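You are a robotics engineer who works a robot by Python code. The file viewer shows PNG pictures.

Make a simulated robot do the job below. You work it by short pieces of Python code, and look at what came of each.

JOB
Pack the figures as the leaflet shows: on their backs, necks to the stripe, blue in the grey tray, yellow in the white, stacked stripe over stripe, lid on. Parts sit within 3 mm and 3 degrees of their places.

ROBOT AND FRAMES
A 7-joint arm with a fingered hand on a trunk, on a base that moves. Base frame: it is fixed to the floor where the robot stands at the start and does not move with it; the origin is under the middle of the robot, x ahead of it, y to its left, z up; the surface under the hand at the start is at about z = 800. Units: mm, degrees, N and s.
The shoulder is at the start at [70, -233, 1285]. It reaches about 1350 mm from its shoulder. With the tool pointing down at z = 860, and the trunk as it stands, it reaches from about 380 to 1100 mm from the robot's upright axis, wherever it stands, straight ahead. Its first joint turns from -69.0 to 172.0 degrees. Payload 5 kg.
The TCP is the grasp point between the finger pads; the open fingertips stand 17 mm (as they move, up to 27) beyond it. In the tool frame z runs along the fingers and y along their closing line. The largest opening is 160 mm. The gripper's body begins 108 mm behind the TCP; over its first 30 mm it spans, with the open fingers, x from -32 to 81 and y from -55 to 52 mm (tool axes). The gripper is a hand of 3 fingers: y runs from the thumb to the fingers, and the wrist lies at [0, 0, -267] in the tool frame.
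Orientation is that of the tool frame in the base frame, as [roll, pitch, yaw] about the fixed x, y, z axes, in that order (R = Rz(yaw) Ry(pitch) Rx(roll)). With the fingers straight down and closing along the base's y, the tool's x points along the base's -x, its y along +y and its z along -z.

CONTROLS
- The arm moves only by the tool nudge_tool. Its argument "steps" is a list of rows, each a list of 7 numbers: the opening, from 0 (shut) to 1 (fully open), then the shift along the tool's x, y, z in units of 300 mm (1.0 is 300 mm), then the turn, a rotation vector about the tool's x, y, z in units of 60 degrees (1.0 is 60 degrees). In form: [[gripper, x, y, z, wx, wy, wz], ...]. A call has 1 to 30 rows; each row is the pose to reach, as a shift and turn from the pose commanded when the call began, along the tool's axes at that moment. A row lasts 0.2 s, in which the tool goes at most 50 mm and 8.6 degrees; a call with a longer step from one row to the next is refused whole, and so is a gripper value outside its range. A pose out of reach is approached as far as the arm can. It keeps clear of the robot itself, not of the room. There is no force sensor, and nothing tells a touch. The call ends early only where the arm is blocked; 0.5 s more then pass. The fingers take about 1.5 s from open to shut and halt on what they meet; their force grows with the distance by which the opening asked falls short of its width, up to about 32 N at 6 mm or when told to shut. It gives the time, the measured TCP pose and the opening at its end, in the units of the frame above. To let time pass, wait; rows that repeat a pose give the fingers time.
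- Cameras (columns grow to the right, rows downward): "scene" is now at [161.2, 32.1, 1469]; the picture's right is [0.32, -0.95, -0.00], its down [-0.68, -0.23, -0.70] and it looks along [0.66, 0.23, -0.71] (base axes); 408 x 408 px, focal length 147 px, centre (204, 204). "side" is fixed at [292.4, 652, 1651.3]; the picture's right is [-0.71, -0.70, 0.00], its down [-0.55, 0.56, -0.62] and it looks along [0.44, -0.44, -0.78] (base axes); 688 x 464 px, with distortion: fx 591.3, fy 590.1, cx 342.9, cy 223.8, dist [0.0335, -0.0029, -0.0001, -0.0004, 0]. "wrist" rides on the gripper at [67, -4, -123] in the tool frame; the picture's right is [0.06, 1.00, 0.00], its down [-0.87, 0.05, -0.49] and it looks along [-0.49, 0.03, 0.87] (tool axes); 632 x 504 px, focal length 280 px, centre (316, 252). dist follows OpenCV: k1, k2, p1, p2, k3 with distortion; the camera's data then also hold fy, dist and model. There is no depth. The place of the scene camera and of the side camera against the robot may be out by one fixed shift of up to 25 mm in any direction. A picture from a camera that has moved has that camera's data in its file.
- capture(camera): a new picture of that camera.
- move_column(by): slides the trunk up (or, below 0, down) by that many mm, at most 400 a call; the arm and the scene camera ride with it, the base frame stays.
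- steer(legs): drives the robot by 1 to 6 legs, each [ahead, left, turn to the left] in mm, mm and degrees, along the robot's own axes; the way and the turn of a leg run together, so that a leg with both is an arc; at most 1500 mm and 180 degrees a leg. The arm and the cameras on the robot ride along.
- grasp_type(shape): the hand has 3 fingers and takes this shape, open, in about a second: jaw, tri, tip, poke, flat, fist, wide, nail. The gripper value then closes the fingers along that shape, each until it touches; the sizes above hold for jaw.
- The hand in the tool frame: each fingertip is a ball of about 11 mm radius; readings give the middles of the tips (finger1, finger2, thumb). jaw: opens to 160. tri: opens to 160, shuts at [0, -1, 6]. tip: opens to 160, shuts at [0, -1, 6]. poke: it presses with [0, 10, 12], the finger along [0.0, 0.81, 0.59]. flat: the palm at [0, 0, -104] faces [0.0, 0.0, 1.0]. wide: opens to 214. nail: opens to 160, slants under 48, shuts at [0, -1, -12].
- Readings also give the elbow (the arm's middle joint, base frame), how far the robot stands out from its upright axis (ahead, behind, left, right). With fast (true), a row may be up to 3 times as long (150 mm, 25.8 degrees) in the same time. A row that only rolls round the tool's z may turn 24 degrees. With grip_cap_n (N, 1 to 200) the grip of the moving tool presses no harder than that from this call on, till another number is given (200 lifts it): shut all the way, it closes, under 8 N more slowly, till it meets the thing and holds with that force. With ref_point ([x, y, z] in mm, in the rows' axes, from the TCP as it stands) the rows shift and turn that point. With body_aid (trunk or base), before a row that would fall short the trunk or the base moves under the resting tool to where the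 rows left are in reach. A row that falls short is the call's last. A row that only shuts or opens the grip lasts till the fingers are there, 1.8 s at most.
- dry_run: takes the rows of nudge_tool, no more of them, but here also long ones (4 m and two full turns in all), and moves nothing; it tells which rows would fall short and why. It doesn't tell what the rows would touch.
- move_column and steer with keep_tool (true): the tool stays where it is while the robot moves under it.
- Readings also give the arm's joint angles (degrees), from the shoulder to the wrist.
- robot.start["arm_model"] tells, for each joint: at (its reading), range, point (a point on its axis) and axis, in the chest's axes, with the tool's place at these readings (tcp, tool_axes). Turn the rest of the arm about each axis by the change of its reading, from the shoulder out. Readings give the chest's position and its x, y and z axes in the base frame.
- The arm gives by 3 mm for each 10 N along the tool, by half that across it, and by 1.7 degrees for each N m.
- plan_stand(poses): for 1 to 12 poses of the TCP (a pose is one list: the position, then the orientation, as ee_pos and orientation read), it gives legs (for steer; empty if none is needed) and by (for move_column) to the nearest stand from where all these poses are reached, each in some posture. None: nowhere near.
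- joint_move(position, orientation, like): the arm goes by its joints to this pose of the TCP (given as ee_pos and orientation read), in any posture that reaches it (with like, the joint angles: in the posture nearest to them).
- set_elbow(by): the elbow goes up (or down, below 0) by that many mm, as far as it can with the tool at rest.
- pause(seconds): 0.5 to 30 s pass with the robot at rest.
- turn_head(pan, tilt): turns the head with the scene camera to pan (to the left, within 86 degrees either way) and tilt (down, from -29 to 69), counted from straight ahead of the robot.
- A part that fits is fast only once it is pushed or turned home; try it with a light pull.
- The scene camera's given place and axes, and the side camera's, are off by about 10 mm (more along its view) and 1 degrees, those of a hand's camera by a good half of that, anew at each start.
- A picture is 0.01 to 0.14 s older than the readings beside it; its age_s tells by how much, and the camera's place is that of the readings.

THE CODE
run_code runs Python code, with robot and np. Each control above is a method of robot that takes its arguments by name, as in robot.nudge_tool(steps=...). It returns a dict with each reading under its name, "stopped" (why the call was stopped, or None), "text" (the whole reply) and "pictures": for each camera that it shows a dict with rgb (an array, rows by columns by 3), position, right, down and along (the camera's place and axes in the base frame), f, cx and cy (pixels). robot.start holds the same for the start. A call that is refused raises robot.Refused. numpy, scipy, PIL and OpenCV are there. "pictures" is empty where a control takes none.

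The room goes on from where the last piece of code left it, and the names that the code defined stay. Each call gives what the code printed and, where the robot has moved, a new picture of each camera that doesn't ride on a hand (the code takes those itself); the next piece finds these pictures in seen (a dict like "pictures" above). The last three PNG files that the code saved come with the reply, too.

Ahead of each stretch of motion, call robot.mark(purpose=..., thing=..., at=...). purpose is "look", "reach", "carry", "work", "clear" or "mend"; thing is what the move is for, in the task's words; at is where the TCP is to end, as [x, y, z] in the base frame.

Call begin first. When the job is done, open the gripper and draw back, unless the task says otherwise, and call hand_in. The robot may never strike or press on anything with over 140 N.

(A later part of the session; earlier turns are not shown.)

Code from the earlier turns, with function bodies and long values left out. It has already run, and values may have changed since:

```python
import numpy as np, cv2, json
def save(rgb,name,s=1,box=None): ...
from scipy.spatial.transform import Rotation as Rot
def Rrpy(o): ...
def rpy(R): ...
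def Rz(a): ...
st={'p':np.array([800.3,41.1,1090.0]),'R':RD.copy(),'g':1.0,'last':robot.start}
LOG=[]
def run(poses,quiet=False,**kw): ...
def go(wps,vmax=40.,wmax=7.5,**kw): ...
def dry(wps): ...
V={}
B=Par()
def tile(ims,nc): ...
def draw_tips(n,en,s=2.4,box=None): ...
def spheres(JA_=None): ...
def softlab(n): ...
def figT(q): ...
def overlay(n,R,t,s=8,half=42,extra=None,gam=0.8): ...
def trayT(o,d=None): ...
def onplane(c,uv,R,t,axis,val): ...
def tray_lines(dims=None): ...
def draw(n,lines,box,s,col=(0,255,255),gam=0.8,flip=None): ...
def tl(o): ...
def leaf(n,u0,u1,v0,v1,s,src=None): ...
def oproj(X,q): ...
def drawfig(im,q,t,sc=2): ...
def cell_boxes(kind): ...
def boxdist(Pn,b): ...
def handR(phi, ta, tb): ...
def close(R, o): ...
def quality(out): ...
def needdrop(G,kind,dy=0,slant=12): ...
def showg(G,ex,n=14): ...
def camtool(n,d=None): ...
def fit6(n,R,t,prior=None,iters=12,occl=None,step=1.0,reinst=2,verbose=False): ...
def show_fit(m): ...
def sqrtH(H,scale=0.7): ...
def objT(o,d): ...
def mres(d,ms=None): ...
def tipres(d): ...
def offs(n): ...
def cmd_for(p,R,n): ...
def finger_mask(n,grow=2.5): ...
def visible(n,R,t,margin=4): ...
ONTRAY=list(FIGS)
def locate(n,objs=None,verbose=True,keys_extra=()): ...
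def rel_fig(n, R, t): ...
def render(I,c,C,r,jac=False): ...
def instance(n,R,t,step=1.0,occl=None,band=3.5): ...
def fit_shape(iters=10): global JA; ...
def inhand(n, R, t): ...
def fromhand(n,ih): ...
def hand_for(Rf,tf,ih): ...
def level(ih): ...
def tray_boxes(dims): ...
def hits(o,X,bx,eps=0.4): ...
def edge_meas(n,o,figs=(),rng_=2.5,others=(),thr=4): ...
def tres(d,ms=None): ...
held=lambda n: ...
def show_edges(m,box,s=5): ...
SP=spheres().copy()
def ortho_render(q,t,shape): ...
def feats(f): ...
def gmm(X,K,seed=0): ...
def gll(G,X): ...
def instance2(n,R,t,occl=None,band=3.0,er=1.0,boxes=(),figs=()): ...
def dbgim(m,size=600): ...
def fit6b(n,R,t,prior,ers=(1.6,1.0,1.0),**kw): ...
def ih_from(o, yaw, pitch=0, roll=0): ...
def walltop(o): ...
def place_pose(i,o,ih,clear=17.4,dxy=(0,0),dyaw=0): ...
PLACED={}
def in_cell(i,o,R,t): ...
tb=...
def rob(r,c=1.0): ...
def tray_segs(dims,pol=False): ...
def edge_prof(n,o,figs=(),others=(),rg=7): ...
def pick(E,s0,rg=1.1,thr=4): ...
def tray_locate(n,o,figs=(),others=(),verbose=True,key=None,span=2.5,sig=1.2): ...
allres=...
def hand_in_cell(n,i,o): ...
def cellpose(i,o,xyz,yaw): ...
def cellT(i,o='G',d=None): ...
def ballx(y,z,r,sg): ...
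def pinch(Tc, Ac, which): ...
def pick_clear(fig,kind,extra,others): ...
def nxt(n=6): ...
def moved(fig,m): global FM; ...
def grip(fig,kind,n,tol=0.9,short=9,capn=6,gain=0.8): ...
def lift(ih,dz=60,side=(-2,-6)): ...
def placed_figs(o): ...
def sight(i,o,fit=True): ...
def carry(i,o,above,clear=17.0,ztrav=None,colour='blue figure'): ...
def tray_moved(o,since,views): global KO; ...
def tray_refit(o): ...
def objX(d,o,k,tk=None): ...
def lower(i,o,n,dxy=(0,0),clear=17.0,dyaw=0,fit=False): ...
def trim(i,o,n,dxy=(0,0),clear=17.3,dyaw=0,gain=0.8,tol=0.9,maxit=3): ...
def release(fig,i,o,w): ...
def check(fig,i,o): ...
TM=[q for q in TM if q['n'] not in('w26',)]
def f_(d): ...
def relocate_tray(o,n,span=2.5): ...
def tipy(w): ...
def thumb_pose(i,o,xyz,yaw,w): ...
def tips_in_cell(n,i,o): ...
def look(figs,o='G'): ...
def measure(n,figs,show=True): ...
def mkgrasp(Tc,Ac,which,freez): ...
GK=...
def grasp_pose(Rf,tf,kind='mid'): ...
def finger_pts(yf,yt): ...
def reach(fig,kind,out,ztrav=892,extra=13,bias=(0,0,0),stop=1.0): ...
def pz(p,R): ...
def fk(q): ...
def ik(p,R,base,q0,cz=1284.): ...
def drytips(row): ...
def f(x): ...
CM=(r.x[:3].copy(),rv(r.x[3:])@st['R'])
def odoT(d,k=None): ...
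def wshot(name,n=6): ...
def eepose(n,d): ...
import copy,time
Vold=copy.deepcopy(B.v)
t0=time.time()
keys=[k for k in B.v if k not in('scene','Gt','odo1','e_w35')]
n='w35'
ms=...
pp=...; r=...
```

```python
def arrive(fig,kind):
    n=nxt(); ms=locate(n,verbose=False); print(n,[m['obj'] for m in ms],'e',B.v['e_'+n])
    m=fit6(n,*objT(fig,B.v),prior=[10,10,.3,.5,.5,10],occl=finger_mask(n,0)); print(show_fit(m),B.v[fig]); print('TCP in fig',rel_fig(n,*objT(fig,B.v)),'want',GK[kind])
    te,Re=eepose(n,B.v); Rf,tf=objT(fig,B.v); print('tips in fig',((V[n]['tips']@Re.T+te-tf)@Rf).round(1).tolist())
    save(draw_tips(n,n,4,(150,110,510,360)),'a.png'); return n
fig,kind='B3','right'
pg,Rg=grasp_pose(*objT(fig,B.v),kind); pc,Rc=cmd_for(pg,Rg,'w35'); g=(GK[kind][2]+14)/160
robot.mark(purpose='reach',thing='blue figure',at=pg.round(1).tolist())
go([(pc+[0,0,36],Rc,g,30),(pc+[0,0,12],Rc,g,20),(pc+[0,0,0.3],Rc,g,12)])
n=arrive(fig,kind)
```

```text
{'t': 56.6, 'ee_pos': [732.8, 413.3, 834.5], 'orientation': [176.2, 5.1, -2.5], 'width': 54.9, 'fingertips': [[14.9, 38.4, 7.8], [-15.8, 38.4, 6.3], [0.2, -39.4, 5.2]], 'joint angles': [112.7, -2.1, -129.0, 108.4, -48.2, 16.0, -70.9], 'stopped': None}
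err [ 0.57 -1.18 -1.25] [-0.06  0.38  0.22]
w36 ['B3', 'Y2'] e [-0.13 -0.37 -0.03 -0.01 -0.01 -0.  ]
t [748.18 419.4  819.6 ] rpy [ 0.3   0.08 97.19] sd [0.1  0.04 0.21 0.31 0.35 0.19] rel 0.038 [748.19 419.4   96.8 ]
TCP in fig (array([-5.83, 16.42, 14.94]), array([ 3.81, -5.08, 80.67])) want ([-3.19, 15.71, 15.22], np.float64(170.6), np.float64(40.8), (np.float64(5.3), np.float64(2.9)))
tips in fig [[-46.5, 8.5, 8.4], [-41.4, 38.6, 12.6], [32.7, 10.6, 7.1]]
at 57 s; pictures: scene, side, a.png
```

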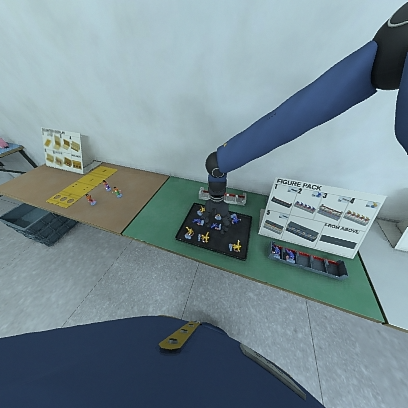

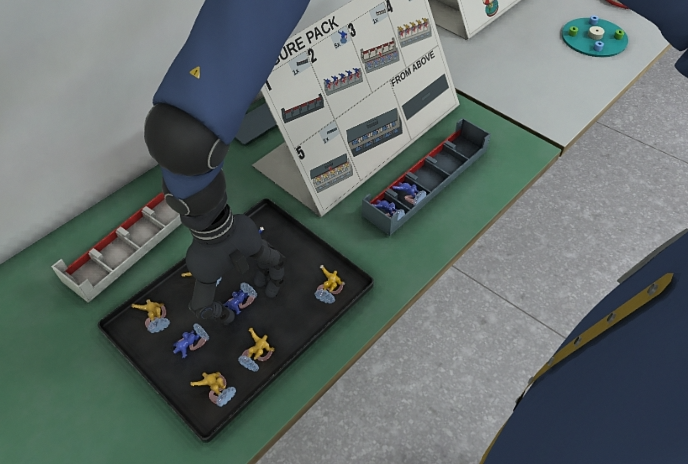

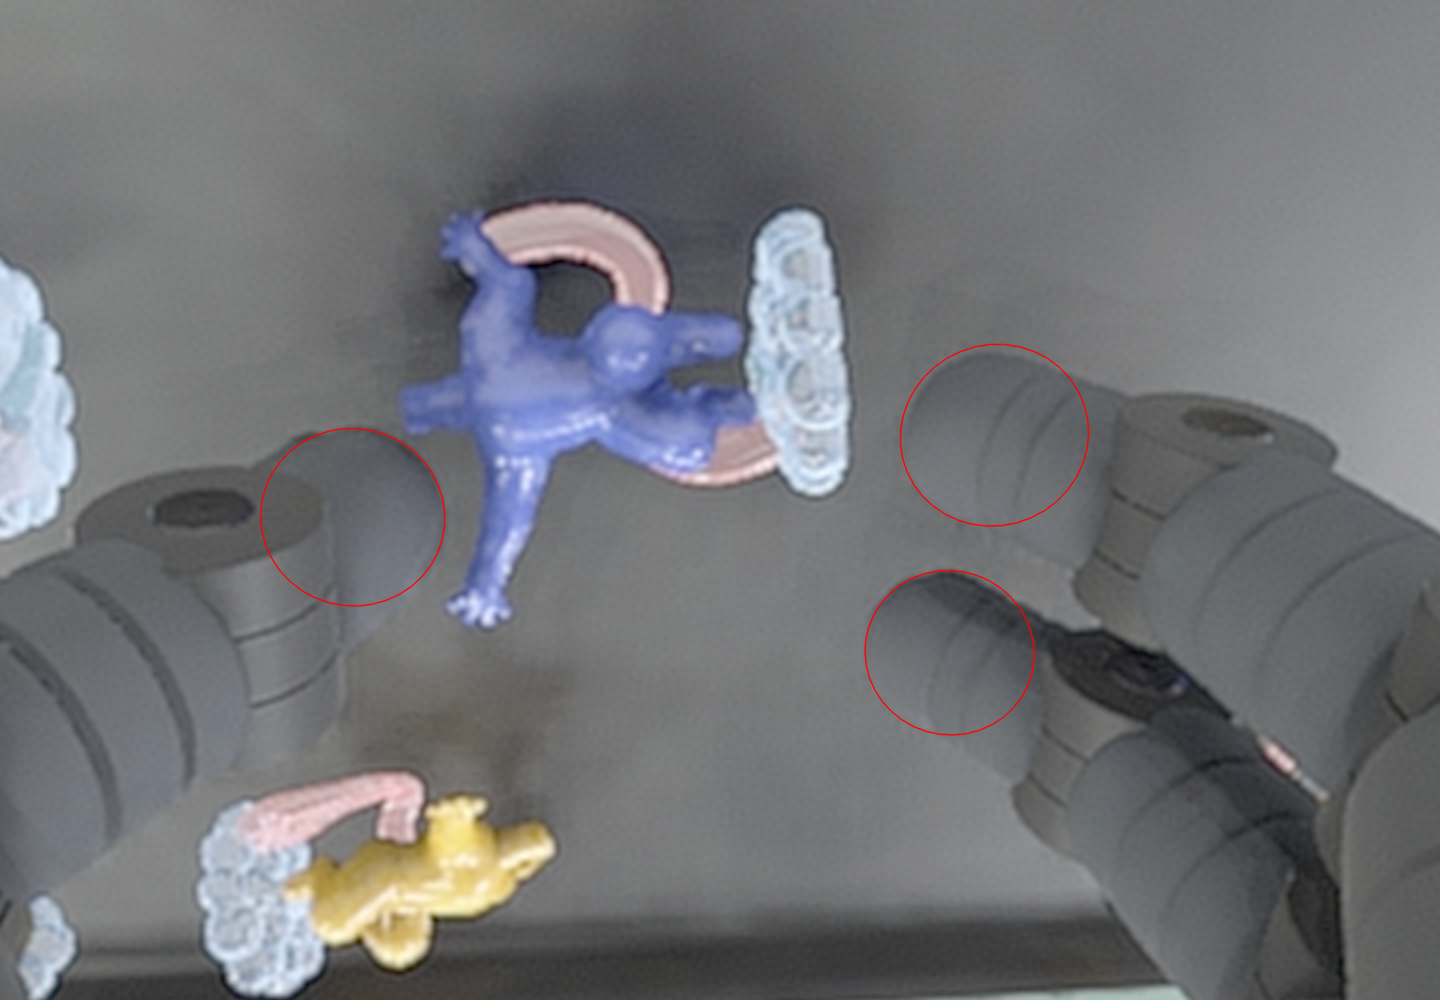

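```python
def contacts(c,r,tol=0.5):
    d=np.linalg.norm(SP[:,:3]-c,axis=1)-SP[:,3]-r; k=np.where(d<d.min()+tol)[0]
    return [(int(j),round(float(d[j]),2),((SP[j,:3]-c)/np.linalg.norm(SP[j,:3]-c)).round(2).tolist()) for j in k]
pg,Rg=grasp_pose(np.eye(3),np.zeros(3),'right'); w=GK['right'][2]; yf,yt=tipy(w)
T=np.array([[15,yf,6.2],[-15,yf,6.2],[0,-yt,4.6]])@Rg.T+pg; print(T)
print(contacts(T[2],11.5,1.0)); print(contacts(T[0],10.5,.5))
print(SP[(SP[:,0]>5)].round(1))
```

```text
[[-36.52   6.51   9.82]
 [-31.55  35.99  12.31]
 [ 28.    11.02   8.57]]
[(3, 0.08, [-0.36, -0.78, -0.51]), (14, -0.29, [-0.99, 0.07, -0.16]), (15, -0.45, [-0.98, 0.2, -0.09]), (16, -0.83, [-0.95, 0.32, -0.02]), (17, -0.91, [-0.89, 0.45, 0.05]), (18, -0.68, [-0.82, 0.56, 0.12]), (19, -0.14, [-0.73, 0.66, 0.19]), (20, 0.07, [-0.67, 0.71, 0.22])]
[(93, -2.04, [0.98, 0.14, -0.14]), (94, -2.25, [1.0, -0.07, -0.02])]
[[ 15.9  -0.3   1.5   3.4]
 [ 18.2  -0.2   1.4   3.1]
 [ 20.5  -0.1   1.4   2.9]
 [ 22.8  -0.    1.3   2.6]
 [ 10.4  -0.4   2.5   7.2]
 [  7.7  -0.5   2.5   6.8]
 [  5.   -0.6   2.4   6.4]
 [ 11.2   3.    2.9   5.7]
 [ 12.    6.5   3.4   4.1]
 [ 12.6   8.3   4.4   3.8]
 [ 13.2  10.1   5.3   3.5]
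 [ 13.8  12.    6.3   3.2]
 [ 14.4  13.8   7.3   2.9]
 [ 15.3  15.4   8.3   2.7]
 [ 16.3  16.9   9.2   2.5]
 [ 17.2  18.4  10.1   2.4]
 [ 18.2  20.   11.1   2.2]
 [ 18.5  21.   11.7   2.6]
 [ 18.8  22.   12.4   2.9]
 [ 11.3  -4.3   0.9   5.5]
 [ 12.2  -8.2  -0.6   3.8]
 [ 11.7  -9.1  -1.8   3.5]
 [ 11.1 -10.1  -3.    3.2]
 [ 10.6 -11.   -4.1   3. ]
 [ 10.1 -12.   -5.3   2.7]
 [ 11.3 -13.3  -6.5   2.4]
 [ 12.5 -14.5  -7.6   2.1]
 [ 13.7 -15.8  -8.8   1.8]
 [ 14.6 -16.7 -11.2   2.7]
 [  9.4 -16.2 -11.    2.6]
 [  7.5 -16.1 -11.4   2.7]
 [  5.6 -16.  -11.8   2.7]]
at 57 s; pictures: none, as the robot has not moved
```

```python
def grip(fig,kind,n,tol=0.9,short=9,capn=6,gain=0.85,verify=True):
    pg,Rg=grasp_pose(*objT(fig,B.v),kind); w=GK[kind][2]; Rf=objT(fig,B.v)[0]
    for it in range(2):
        te,Re=eepose(n,B.v); err=te-pg; ae=np.degrees(Rot.from_matrix(Re@Rg.T).as_rotvec()[2]); el=np.abs(Rf.T@err)/[1.5,1,.9]
        if el.max()<tol*(1 if it==0 else 1.4) and abs(ae)<1.0: break
        g=min(st['g'],(w+9-3.2*it)/160)
        r=run([(st['p']-gain*err,Rz(-ae*gain)@st['R'],g)],quiet=True); n=nxt(4); locate(n,verbose=False); print(n,'TCP in fig',rel_fig(n,*objT(fig,B.v)),'width',r['width'])
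    r=run([(st['p'].copy(),st['R'].copy(),(w-short)/160)],grip_cap_n=capn)
    n=nxt(); locate(n,[f for f in ONTRAY if f!=fig],verbose=False)
    m=fit6(n,*objT(fig,B.v),prior=[10,10,.4,3,3,10],occl=finger_mask(n,0)); print(n,show_fit(m),B.v[fig]); print('TCP in fig',rel_fig(n,m['R'],m['t']))
    te,Re=eepose(n,B.v); print('tips in fig',((V[n]['tips']@Re.T+te-m['t'])@m['R']).round(1).tolist())
    save(draw_tips(n,n,4,(150,110,510,360)),'a.png'); return n,m
n,m=grip('B3','right',n)
```

```text
w37 TCP in fig (array([-2.16, 15.87, 15.33]), array([ 3.73, -5.11, 80.16])) width 50.0
{'t': 58.2, 'ee_pos': [733.6, 415.0, 835.9], 'orientation': [176.3, 5.1, -3.0], 'width': 39.8, 'fingertips': [[14.7, 30.0, 5.4], [-15.4, 27.3, 4.6], [-0.1, -30.4, 3.7]], 'joint angles': [112.9, -2.5, -129.2, 108.2, -47.6, 16.3, -70.2], 'stopped': None}
err [ 1.04 -1.78 -0.08] [ 0.04  0.37 -0.09]
w38 t [747.32 419.79 819.56] rpy [ 0.75  0.49 99.54] sd [0.11 0.04 0.24 0.32 0.37 0.2 ] rel 0.044 [748.19 419.4   96.8 ]
TCP in fig (array([-2.57, 15.26, 15.33]), array([ 3.07, -4.47, 77.52]))
tips in fig [[-35.2, 7.8, 10.4], [-26.1, 36.4, 13.4], [27.0, 9.2, 10.0]]
at 58 s; pictures: scene, side, a.png
```

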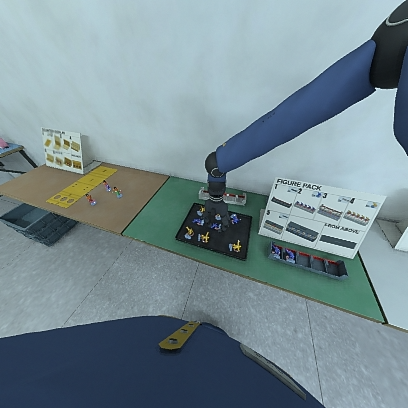

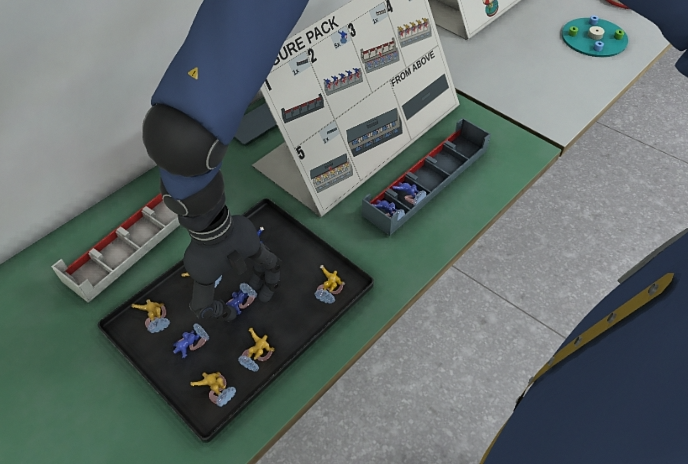

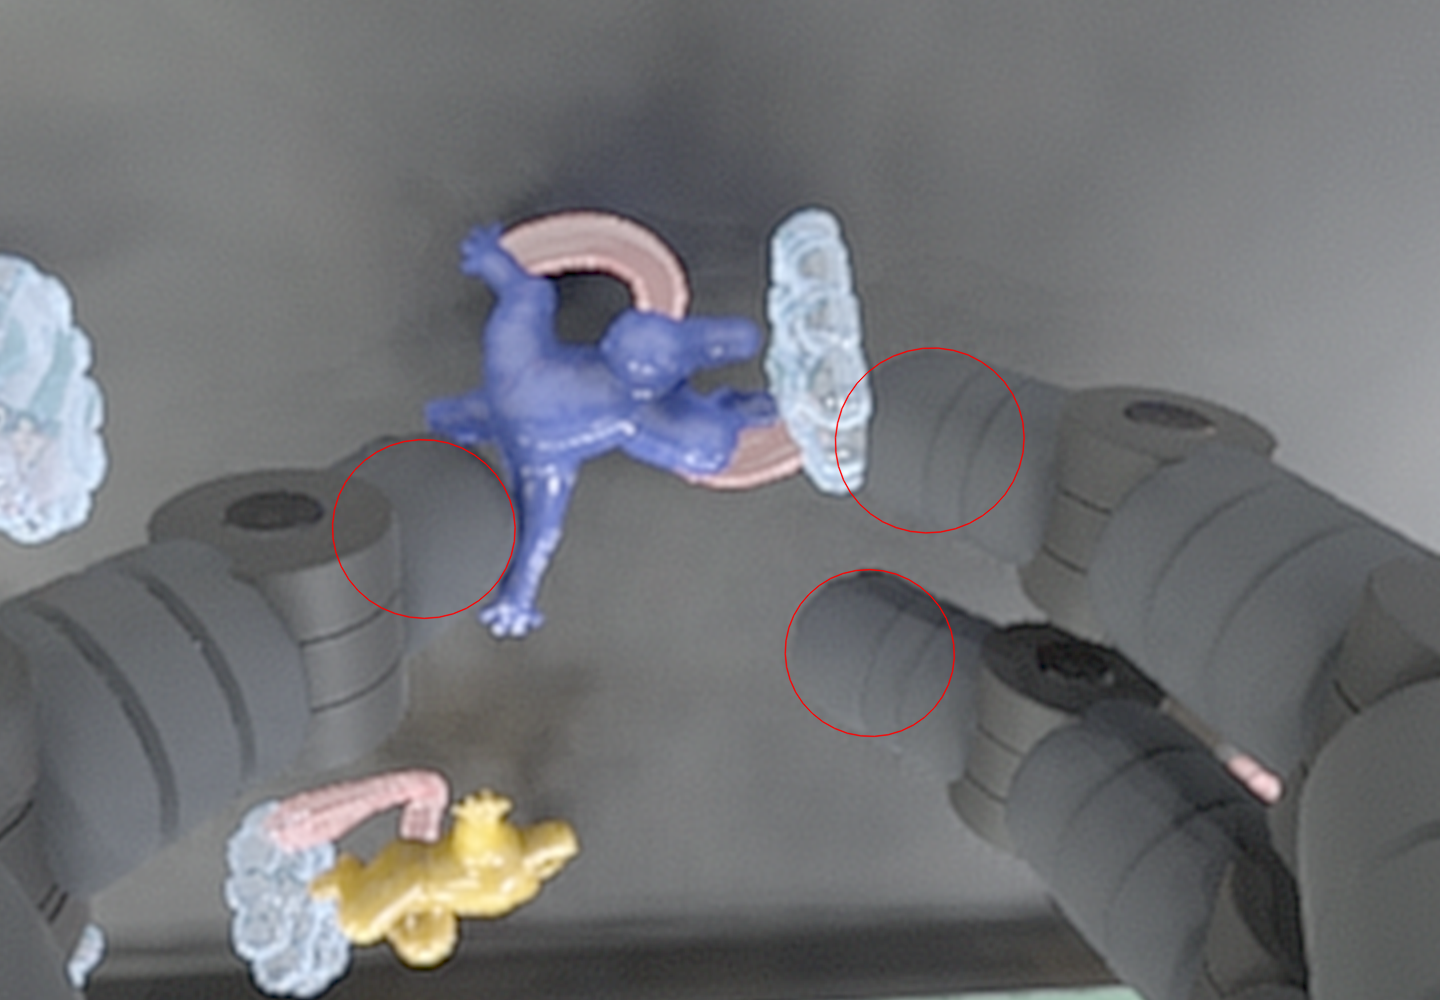

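```python
ONTRAY.remove('B3'); IH=inhand(n,Rz(rpy(m['R'])[2]),m['t'])
ph,Rh=place_pose(4,'G',IH,23)
robot.mark(purpose='carry',thing='blue figure',at=ph.round(1).tolist())
n,m=lift(IH,dz=55,side=(-1,-7))
```

```text
{'t': 59.5, 'ee_pos': [732.7, 410.5, 889.1], 'orientation': [176.3, 5.1, -3.0], 'width': 38.4, 'fingertips': [[15.8, 31.7, 7.0], [-14.9, 26.8, 5.2], [0.5, -30.2, 4.3]], 'joint angles': [116.8, -0.5, -126.6, 110.2, -49.2, 19.5, -69.9], 'stopped': None}
err [ 1.14  0.72 -1.88] [ 0.04  0.37 -0.09]
t [746.35 414.58 872.51] rpy [ 0.83  0.54 99.84] sd [0.13 0.04 0.28 0.38 0.37 0.22] rel 0.036
(array([-2.21, 14.59, 16.73]), array([ 2.95, -4.32, 77.22]))
tips in fig [[-36.8, 6.7, 10.2], [-25.2, 35.3, 14.1], [27.0, 7.9, 10.9]]
at 59 s; pictures: scene, side, a.png
```

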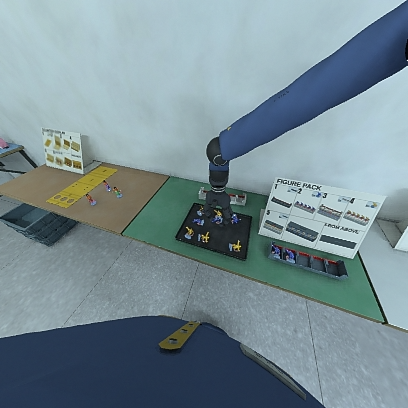

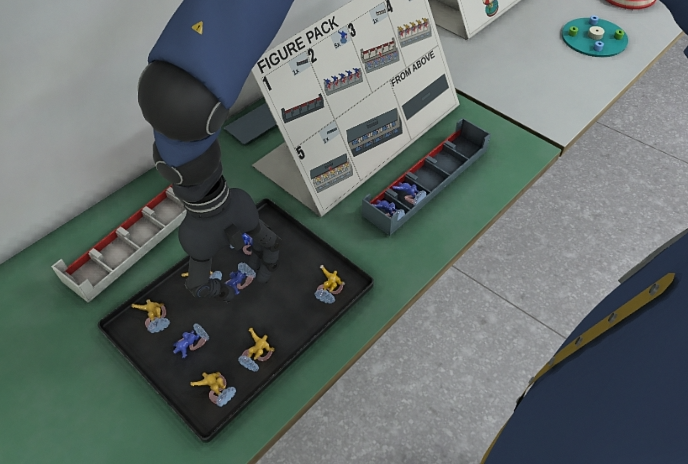

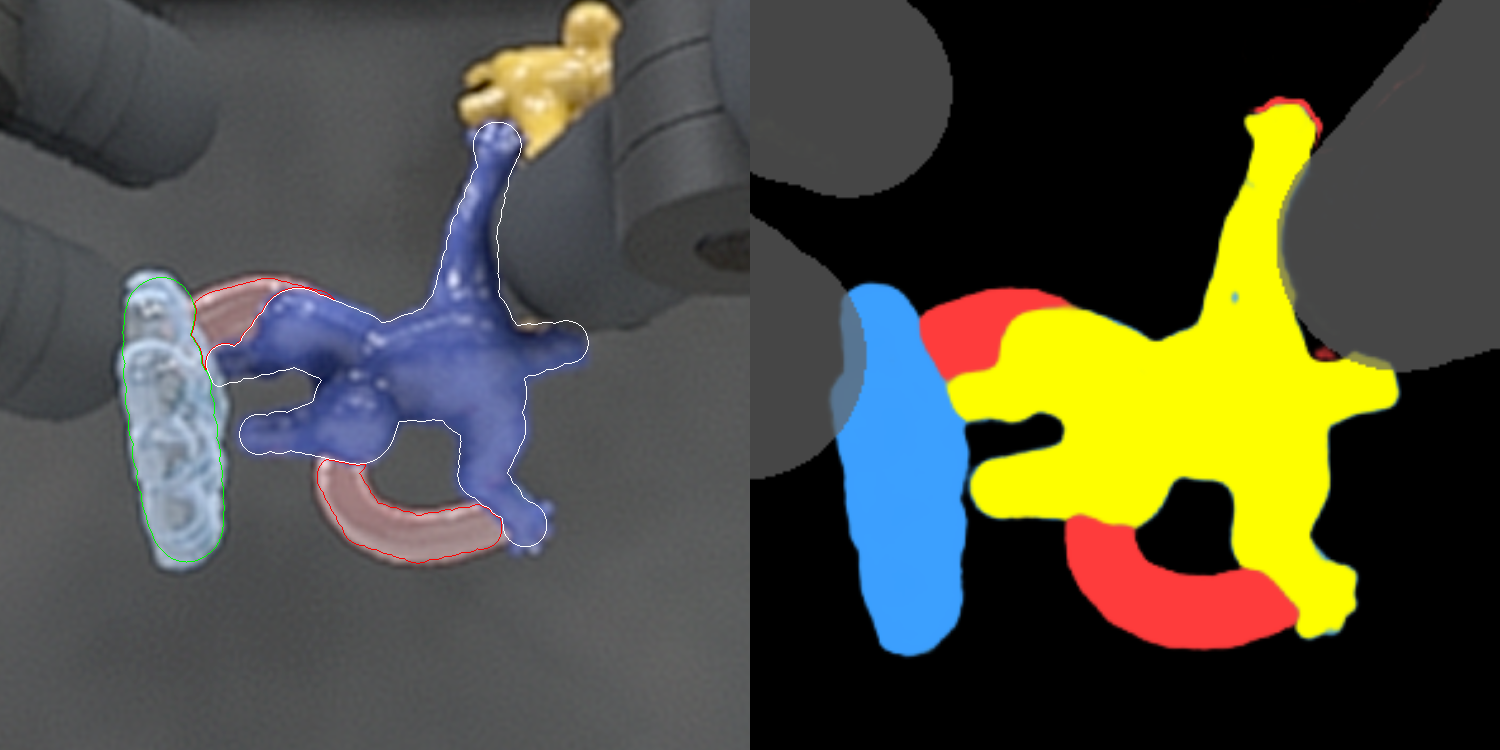

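```python
IH=inhand(n,Rz(rpy(m['R'])[2]-.15),fromhand(n,IH)[1])
ph,Rh=place_pose(4,'G',IH,22.3,(1.0,0)); print(ph,rpy(Rh))
dry([(np.r_[ph[:2],900],Rh,None),(ph,Rh,None)])
n,m=carry(4,'G',40,clear=22.3,ztrav=902)
print(tips_in_cell(n,4,'G'))
```

```text
[ 700.49 -104.98  846.78] [ 176.33    5.01 -102.21]
every row is in reach
fingertips at the last pose, as now bent (base frame): [[666.0, -113.0, 839.0], [678.0, -85.0, 844.0], [730.0, -111.0, 840.0]]
{'t': 64.0, 'ee_pos': [698.8, -105.1, 884.3], 'orientation': [176.3, 5.1, -102.3], 'width': 38.3, 'fingertips': [[14.5, 30.8, 6.3], [-14.9, 26.8, 5.2], [0.5, -30.2, 4.3]], 'joint angles': [117.4, 66.8, -129.5, 126.7, -69.4, 5.1, -20.8], 'stopped': None}
err [-0.69 -0.11 -2.48] [ 0.1   0.01 -0.09]
w40 edges 206/213 cross 126 med 0.32 e_w40 [-0.7   0.77 -0.19 -0.04  0.02  0.04] tcp [ 698.13 -104.32  884.61]
held in cell [-0.69 -1.62 44.61] [ 0.01  0.02 -0.1 ] tcp above wall 60.1
  fit (array([-2.32, 14.66, 16.99]), array([ 3.1 , -4.72, 77.24])) rel 0.049
[[-36.5, 6.6, 54.6], [-26.1, 34.2, 58.0], [26.1, 6.9, 53.9]]
at 64 s; pictures: scene, side, a.png
```

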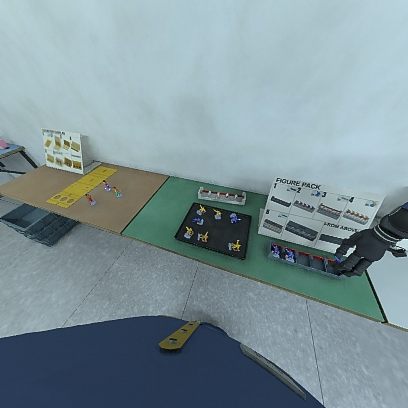

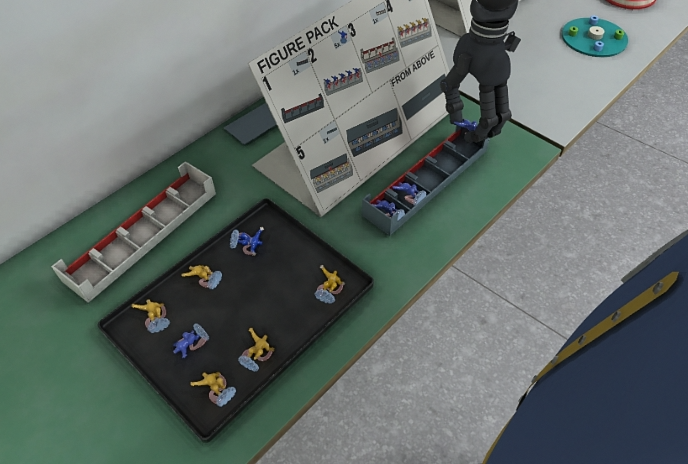

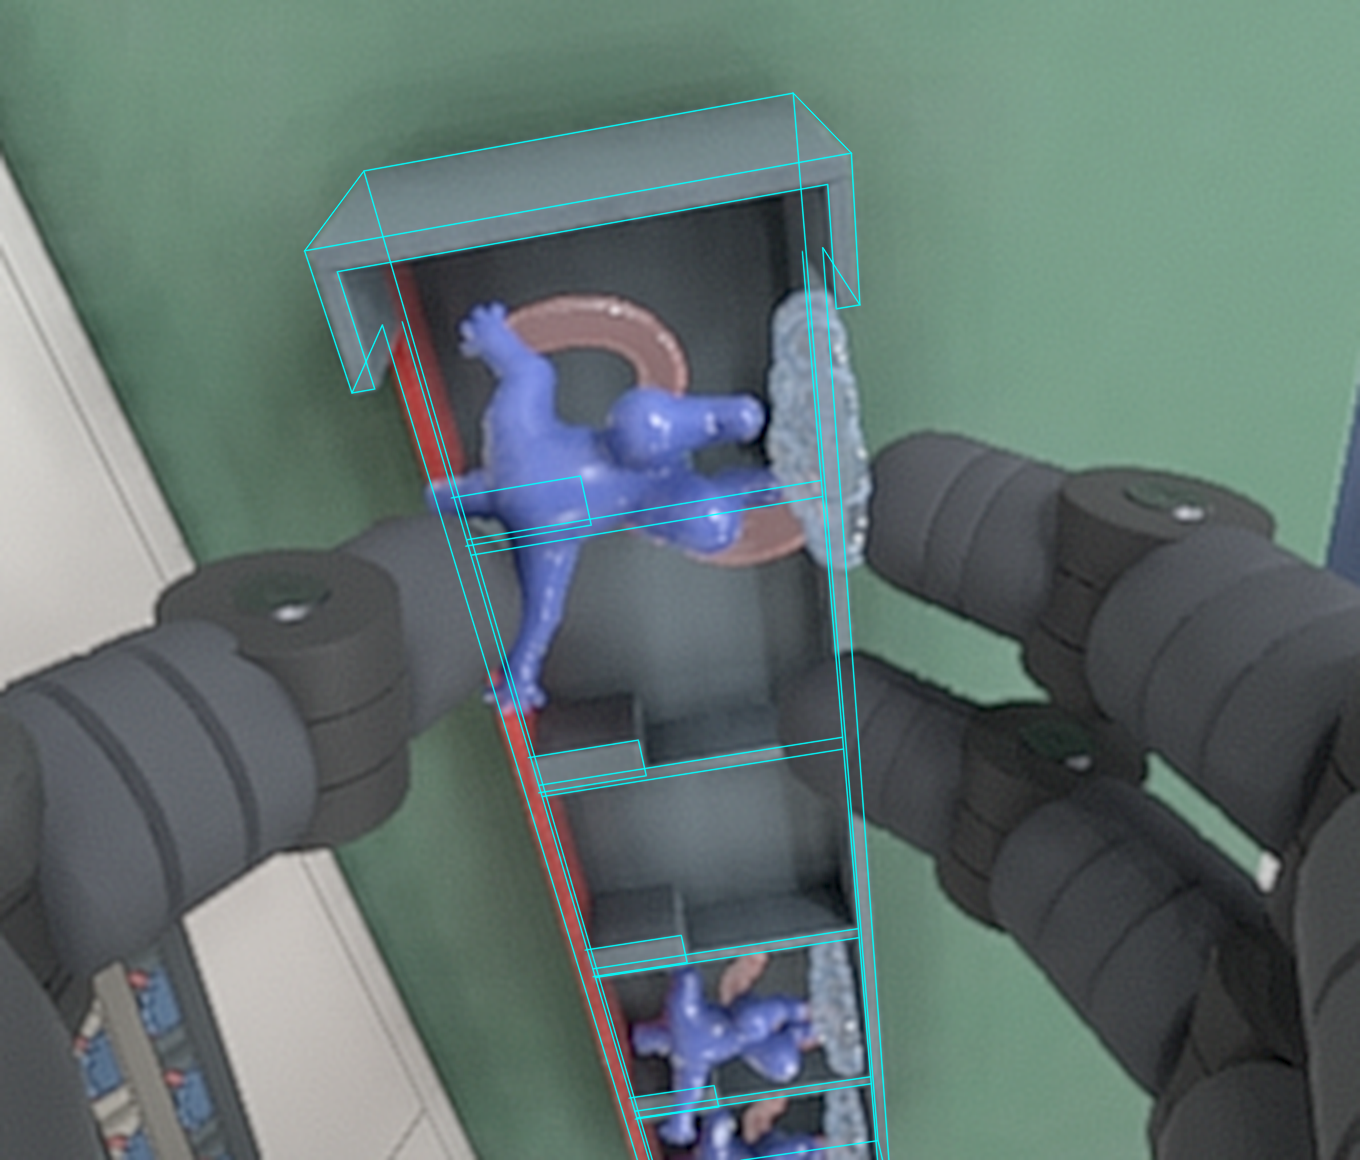

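```python
n,m=lower(4,'G',n,dxy=(0.6,0),clear=22.8,fit=True)
print(tips_in_cell(n,4,'G'))
```

```text
{'t': 65.5, 'ee_pos': [702.1, -105.2, 848.0], 'orientation': [176.5, 5.1, -102.3], 'width': 38.3, 'fingertips': [[14.5, 30.8, 6.3], [-14.9, 26.8, 5.2], [0.5, -30.2, 4.3]], 'joint angles': [110.0, 67.0, -126.2, 124.8, -67.9, 1.4, -22.5], 'stopped': None}
err [ 0.64  0.46 -1.44] [ 0.07 -0.16 -0.21]
w41 edges 233/238 cross 144 med 0.31 e_w41 [-0.42  1.05  0.48  0.    0.01  0.02] tcp [ 701.53 -105.09  848.12]
held in cell [ 2.74 -2.4   8.1 ] [ 0.09 -0.13 -0.15] tcp above wall 23.6
  fit (array([-1.93, 14.32, 16.88]), array([ 3.82, -5.13, 77.02])) rel 0.046
[[-33.1, 5.9, 18.0], [-22.7, 33.5, 21.5], [29.5, 6.1, 17.5]]
at 65 s; pictures: scene, side, a.png
```

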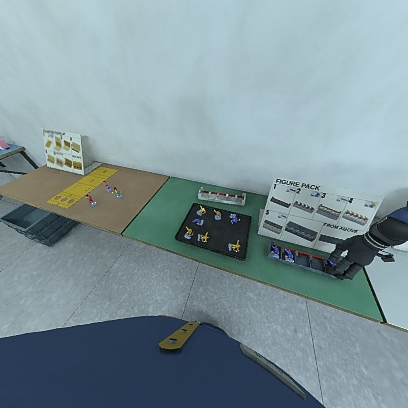

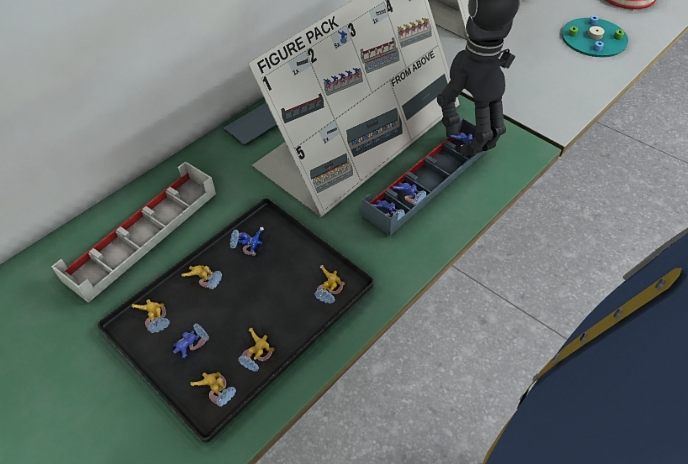

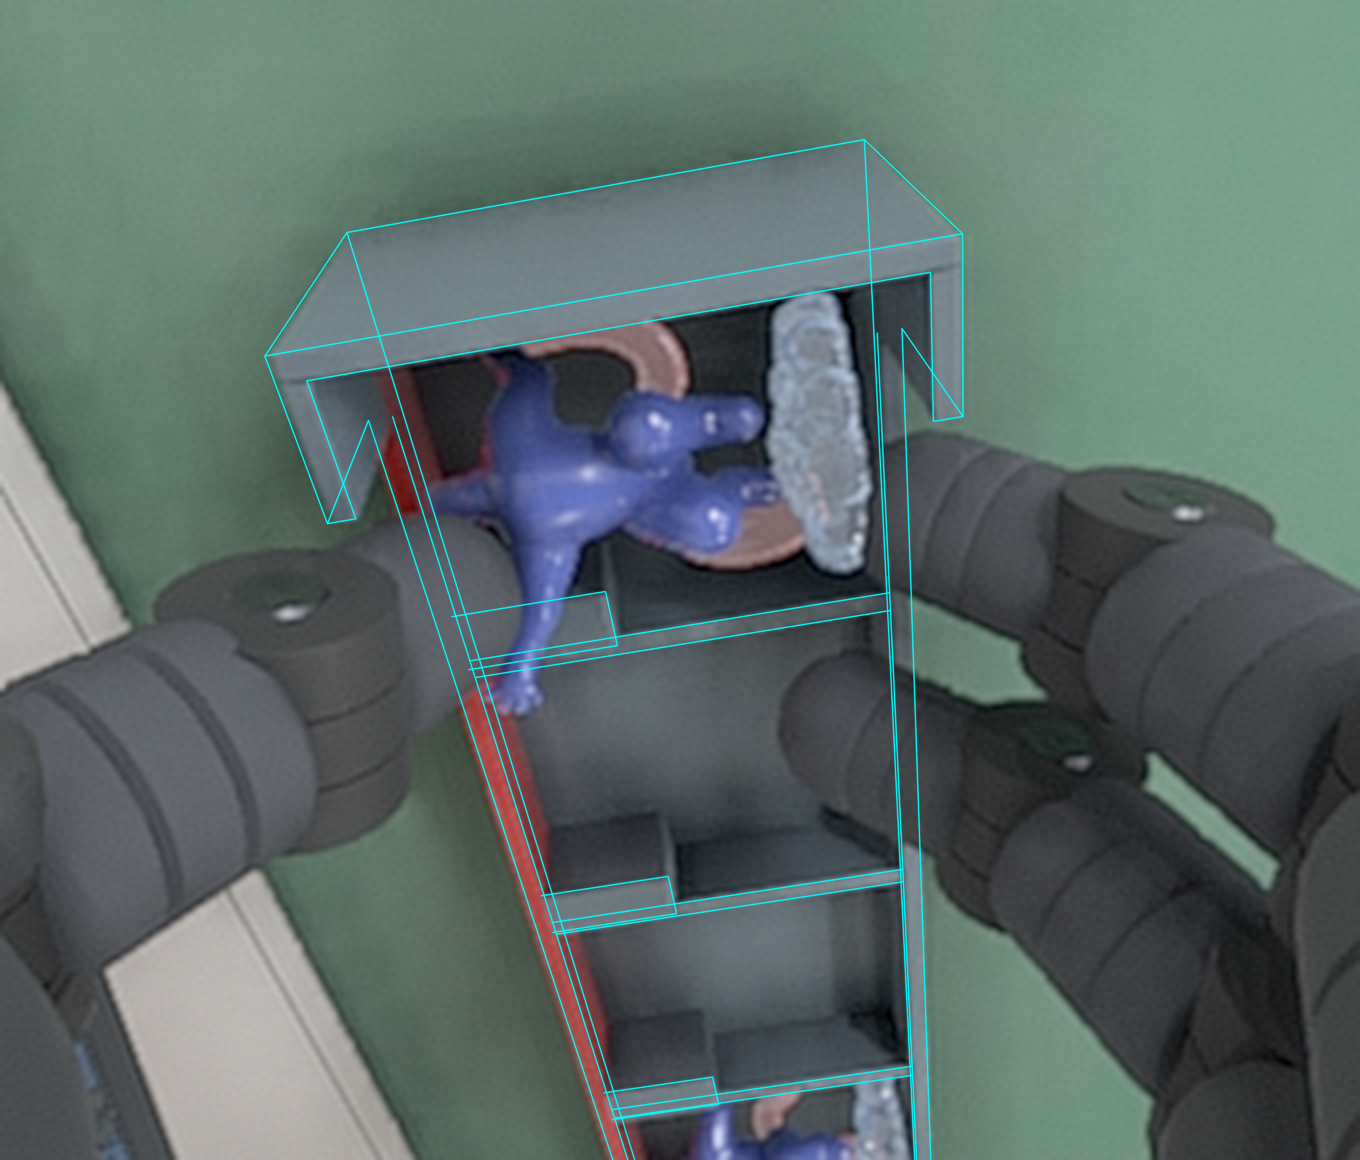

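```python
def check(fig,i,o):
    PLACED.pop(fig,None); n=nxt(); Rf,tf=cellT(i,o); TM.append(tray_locate(n,o,[(Rf,tf)]+placed_figs(o)))
    m=fit6b(n,Rf,tf,[5,5,.3,3,3,10],ers=(2.0,1.6,1.0,1.0),boxes=tb(o),figs=placed_figs(o)); l,a=in_cell(i,o,m['R'],m['t']); print('LIES',l,a,'rel %.3f'%m['rel'],'hand',hand_in_cell(n,i,o))
    PLACED[fig]=(o,i,l,a[2]); save(np.hstack([overlay(n,m['R'],m['t'],s=14,half=45)[:750,:750],dbgim(m,750)]),'b.png'); return n,m
run([(st['p']+[-1.0,-0.2,-0.3],st['R'].copy(),st['g'])],quiet=True); n,_=sight(4,'G',False); print(tips_in_cell(n,4,'G'))
l,a=in_cell(4,'G',*fromhand(n,IH))
if abs(l[0]-1.5)<1.3 and abs(l[1]+2.5)<1.3 and l[2]>6.7:
    n,m=release('B3',4,'G',50)
```

```text
w42 edges 228/238 cross 139 med 0.29 e_w42 [-0.37  1.03  0.44  0.01  0.01  0.03] tcp [ 701.58 -105.21  848.03]
held in cell [ 2.78 -2.51  8.01] [ 0.1  -0.14 -0.14] tcp above wall 23.6
[[-33.1, 5.8, 17.9], [-22.6, 33.3, 21.4], [29.5, 6.0, 17.4]]
{'t': 66.7, 'ee_pos': [701.9, -105.3, 848.0], 'orientation': [176.5, 5.1, -102.3], 'width': 48.8, 'fingertips': [[15.0, 35.9, 6.5], [-14.9, 34.2, 5.8], [0.2, -36.0, 4.4]], 'joint angles': [110.0, 67.1, -126.2, 124.8, -67.9, 1.4, -22.5], 'stopped': None}
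err [ 1.44  0.56 -1.14] [ 0.07 -0.16 -0.21]
w43 edges 233/243 cross 139 med 0.27 e_w43 [-0.32  1.01  0.51  0.02  0.02  0.02] tcp [ 701.43 -105.23  848.21]
LIES [ 2.88  2.26 -0.42] [-0.97 -0.21  4.07] rel 0.045 hand (array([ 0.23, 12.53, 23.73]), array([ 3.56, -5.15, 77.17]))
at 67 s; pictures: scene, side, a.png, b.png
```

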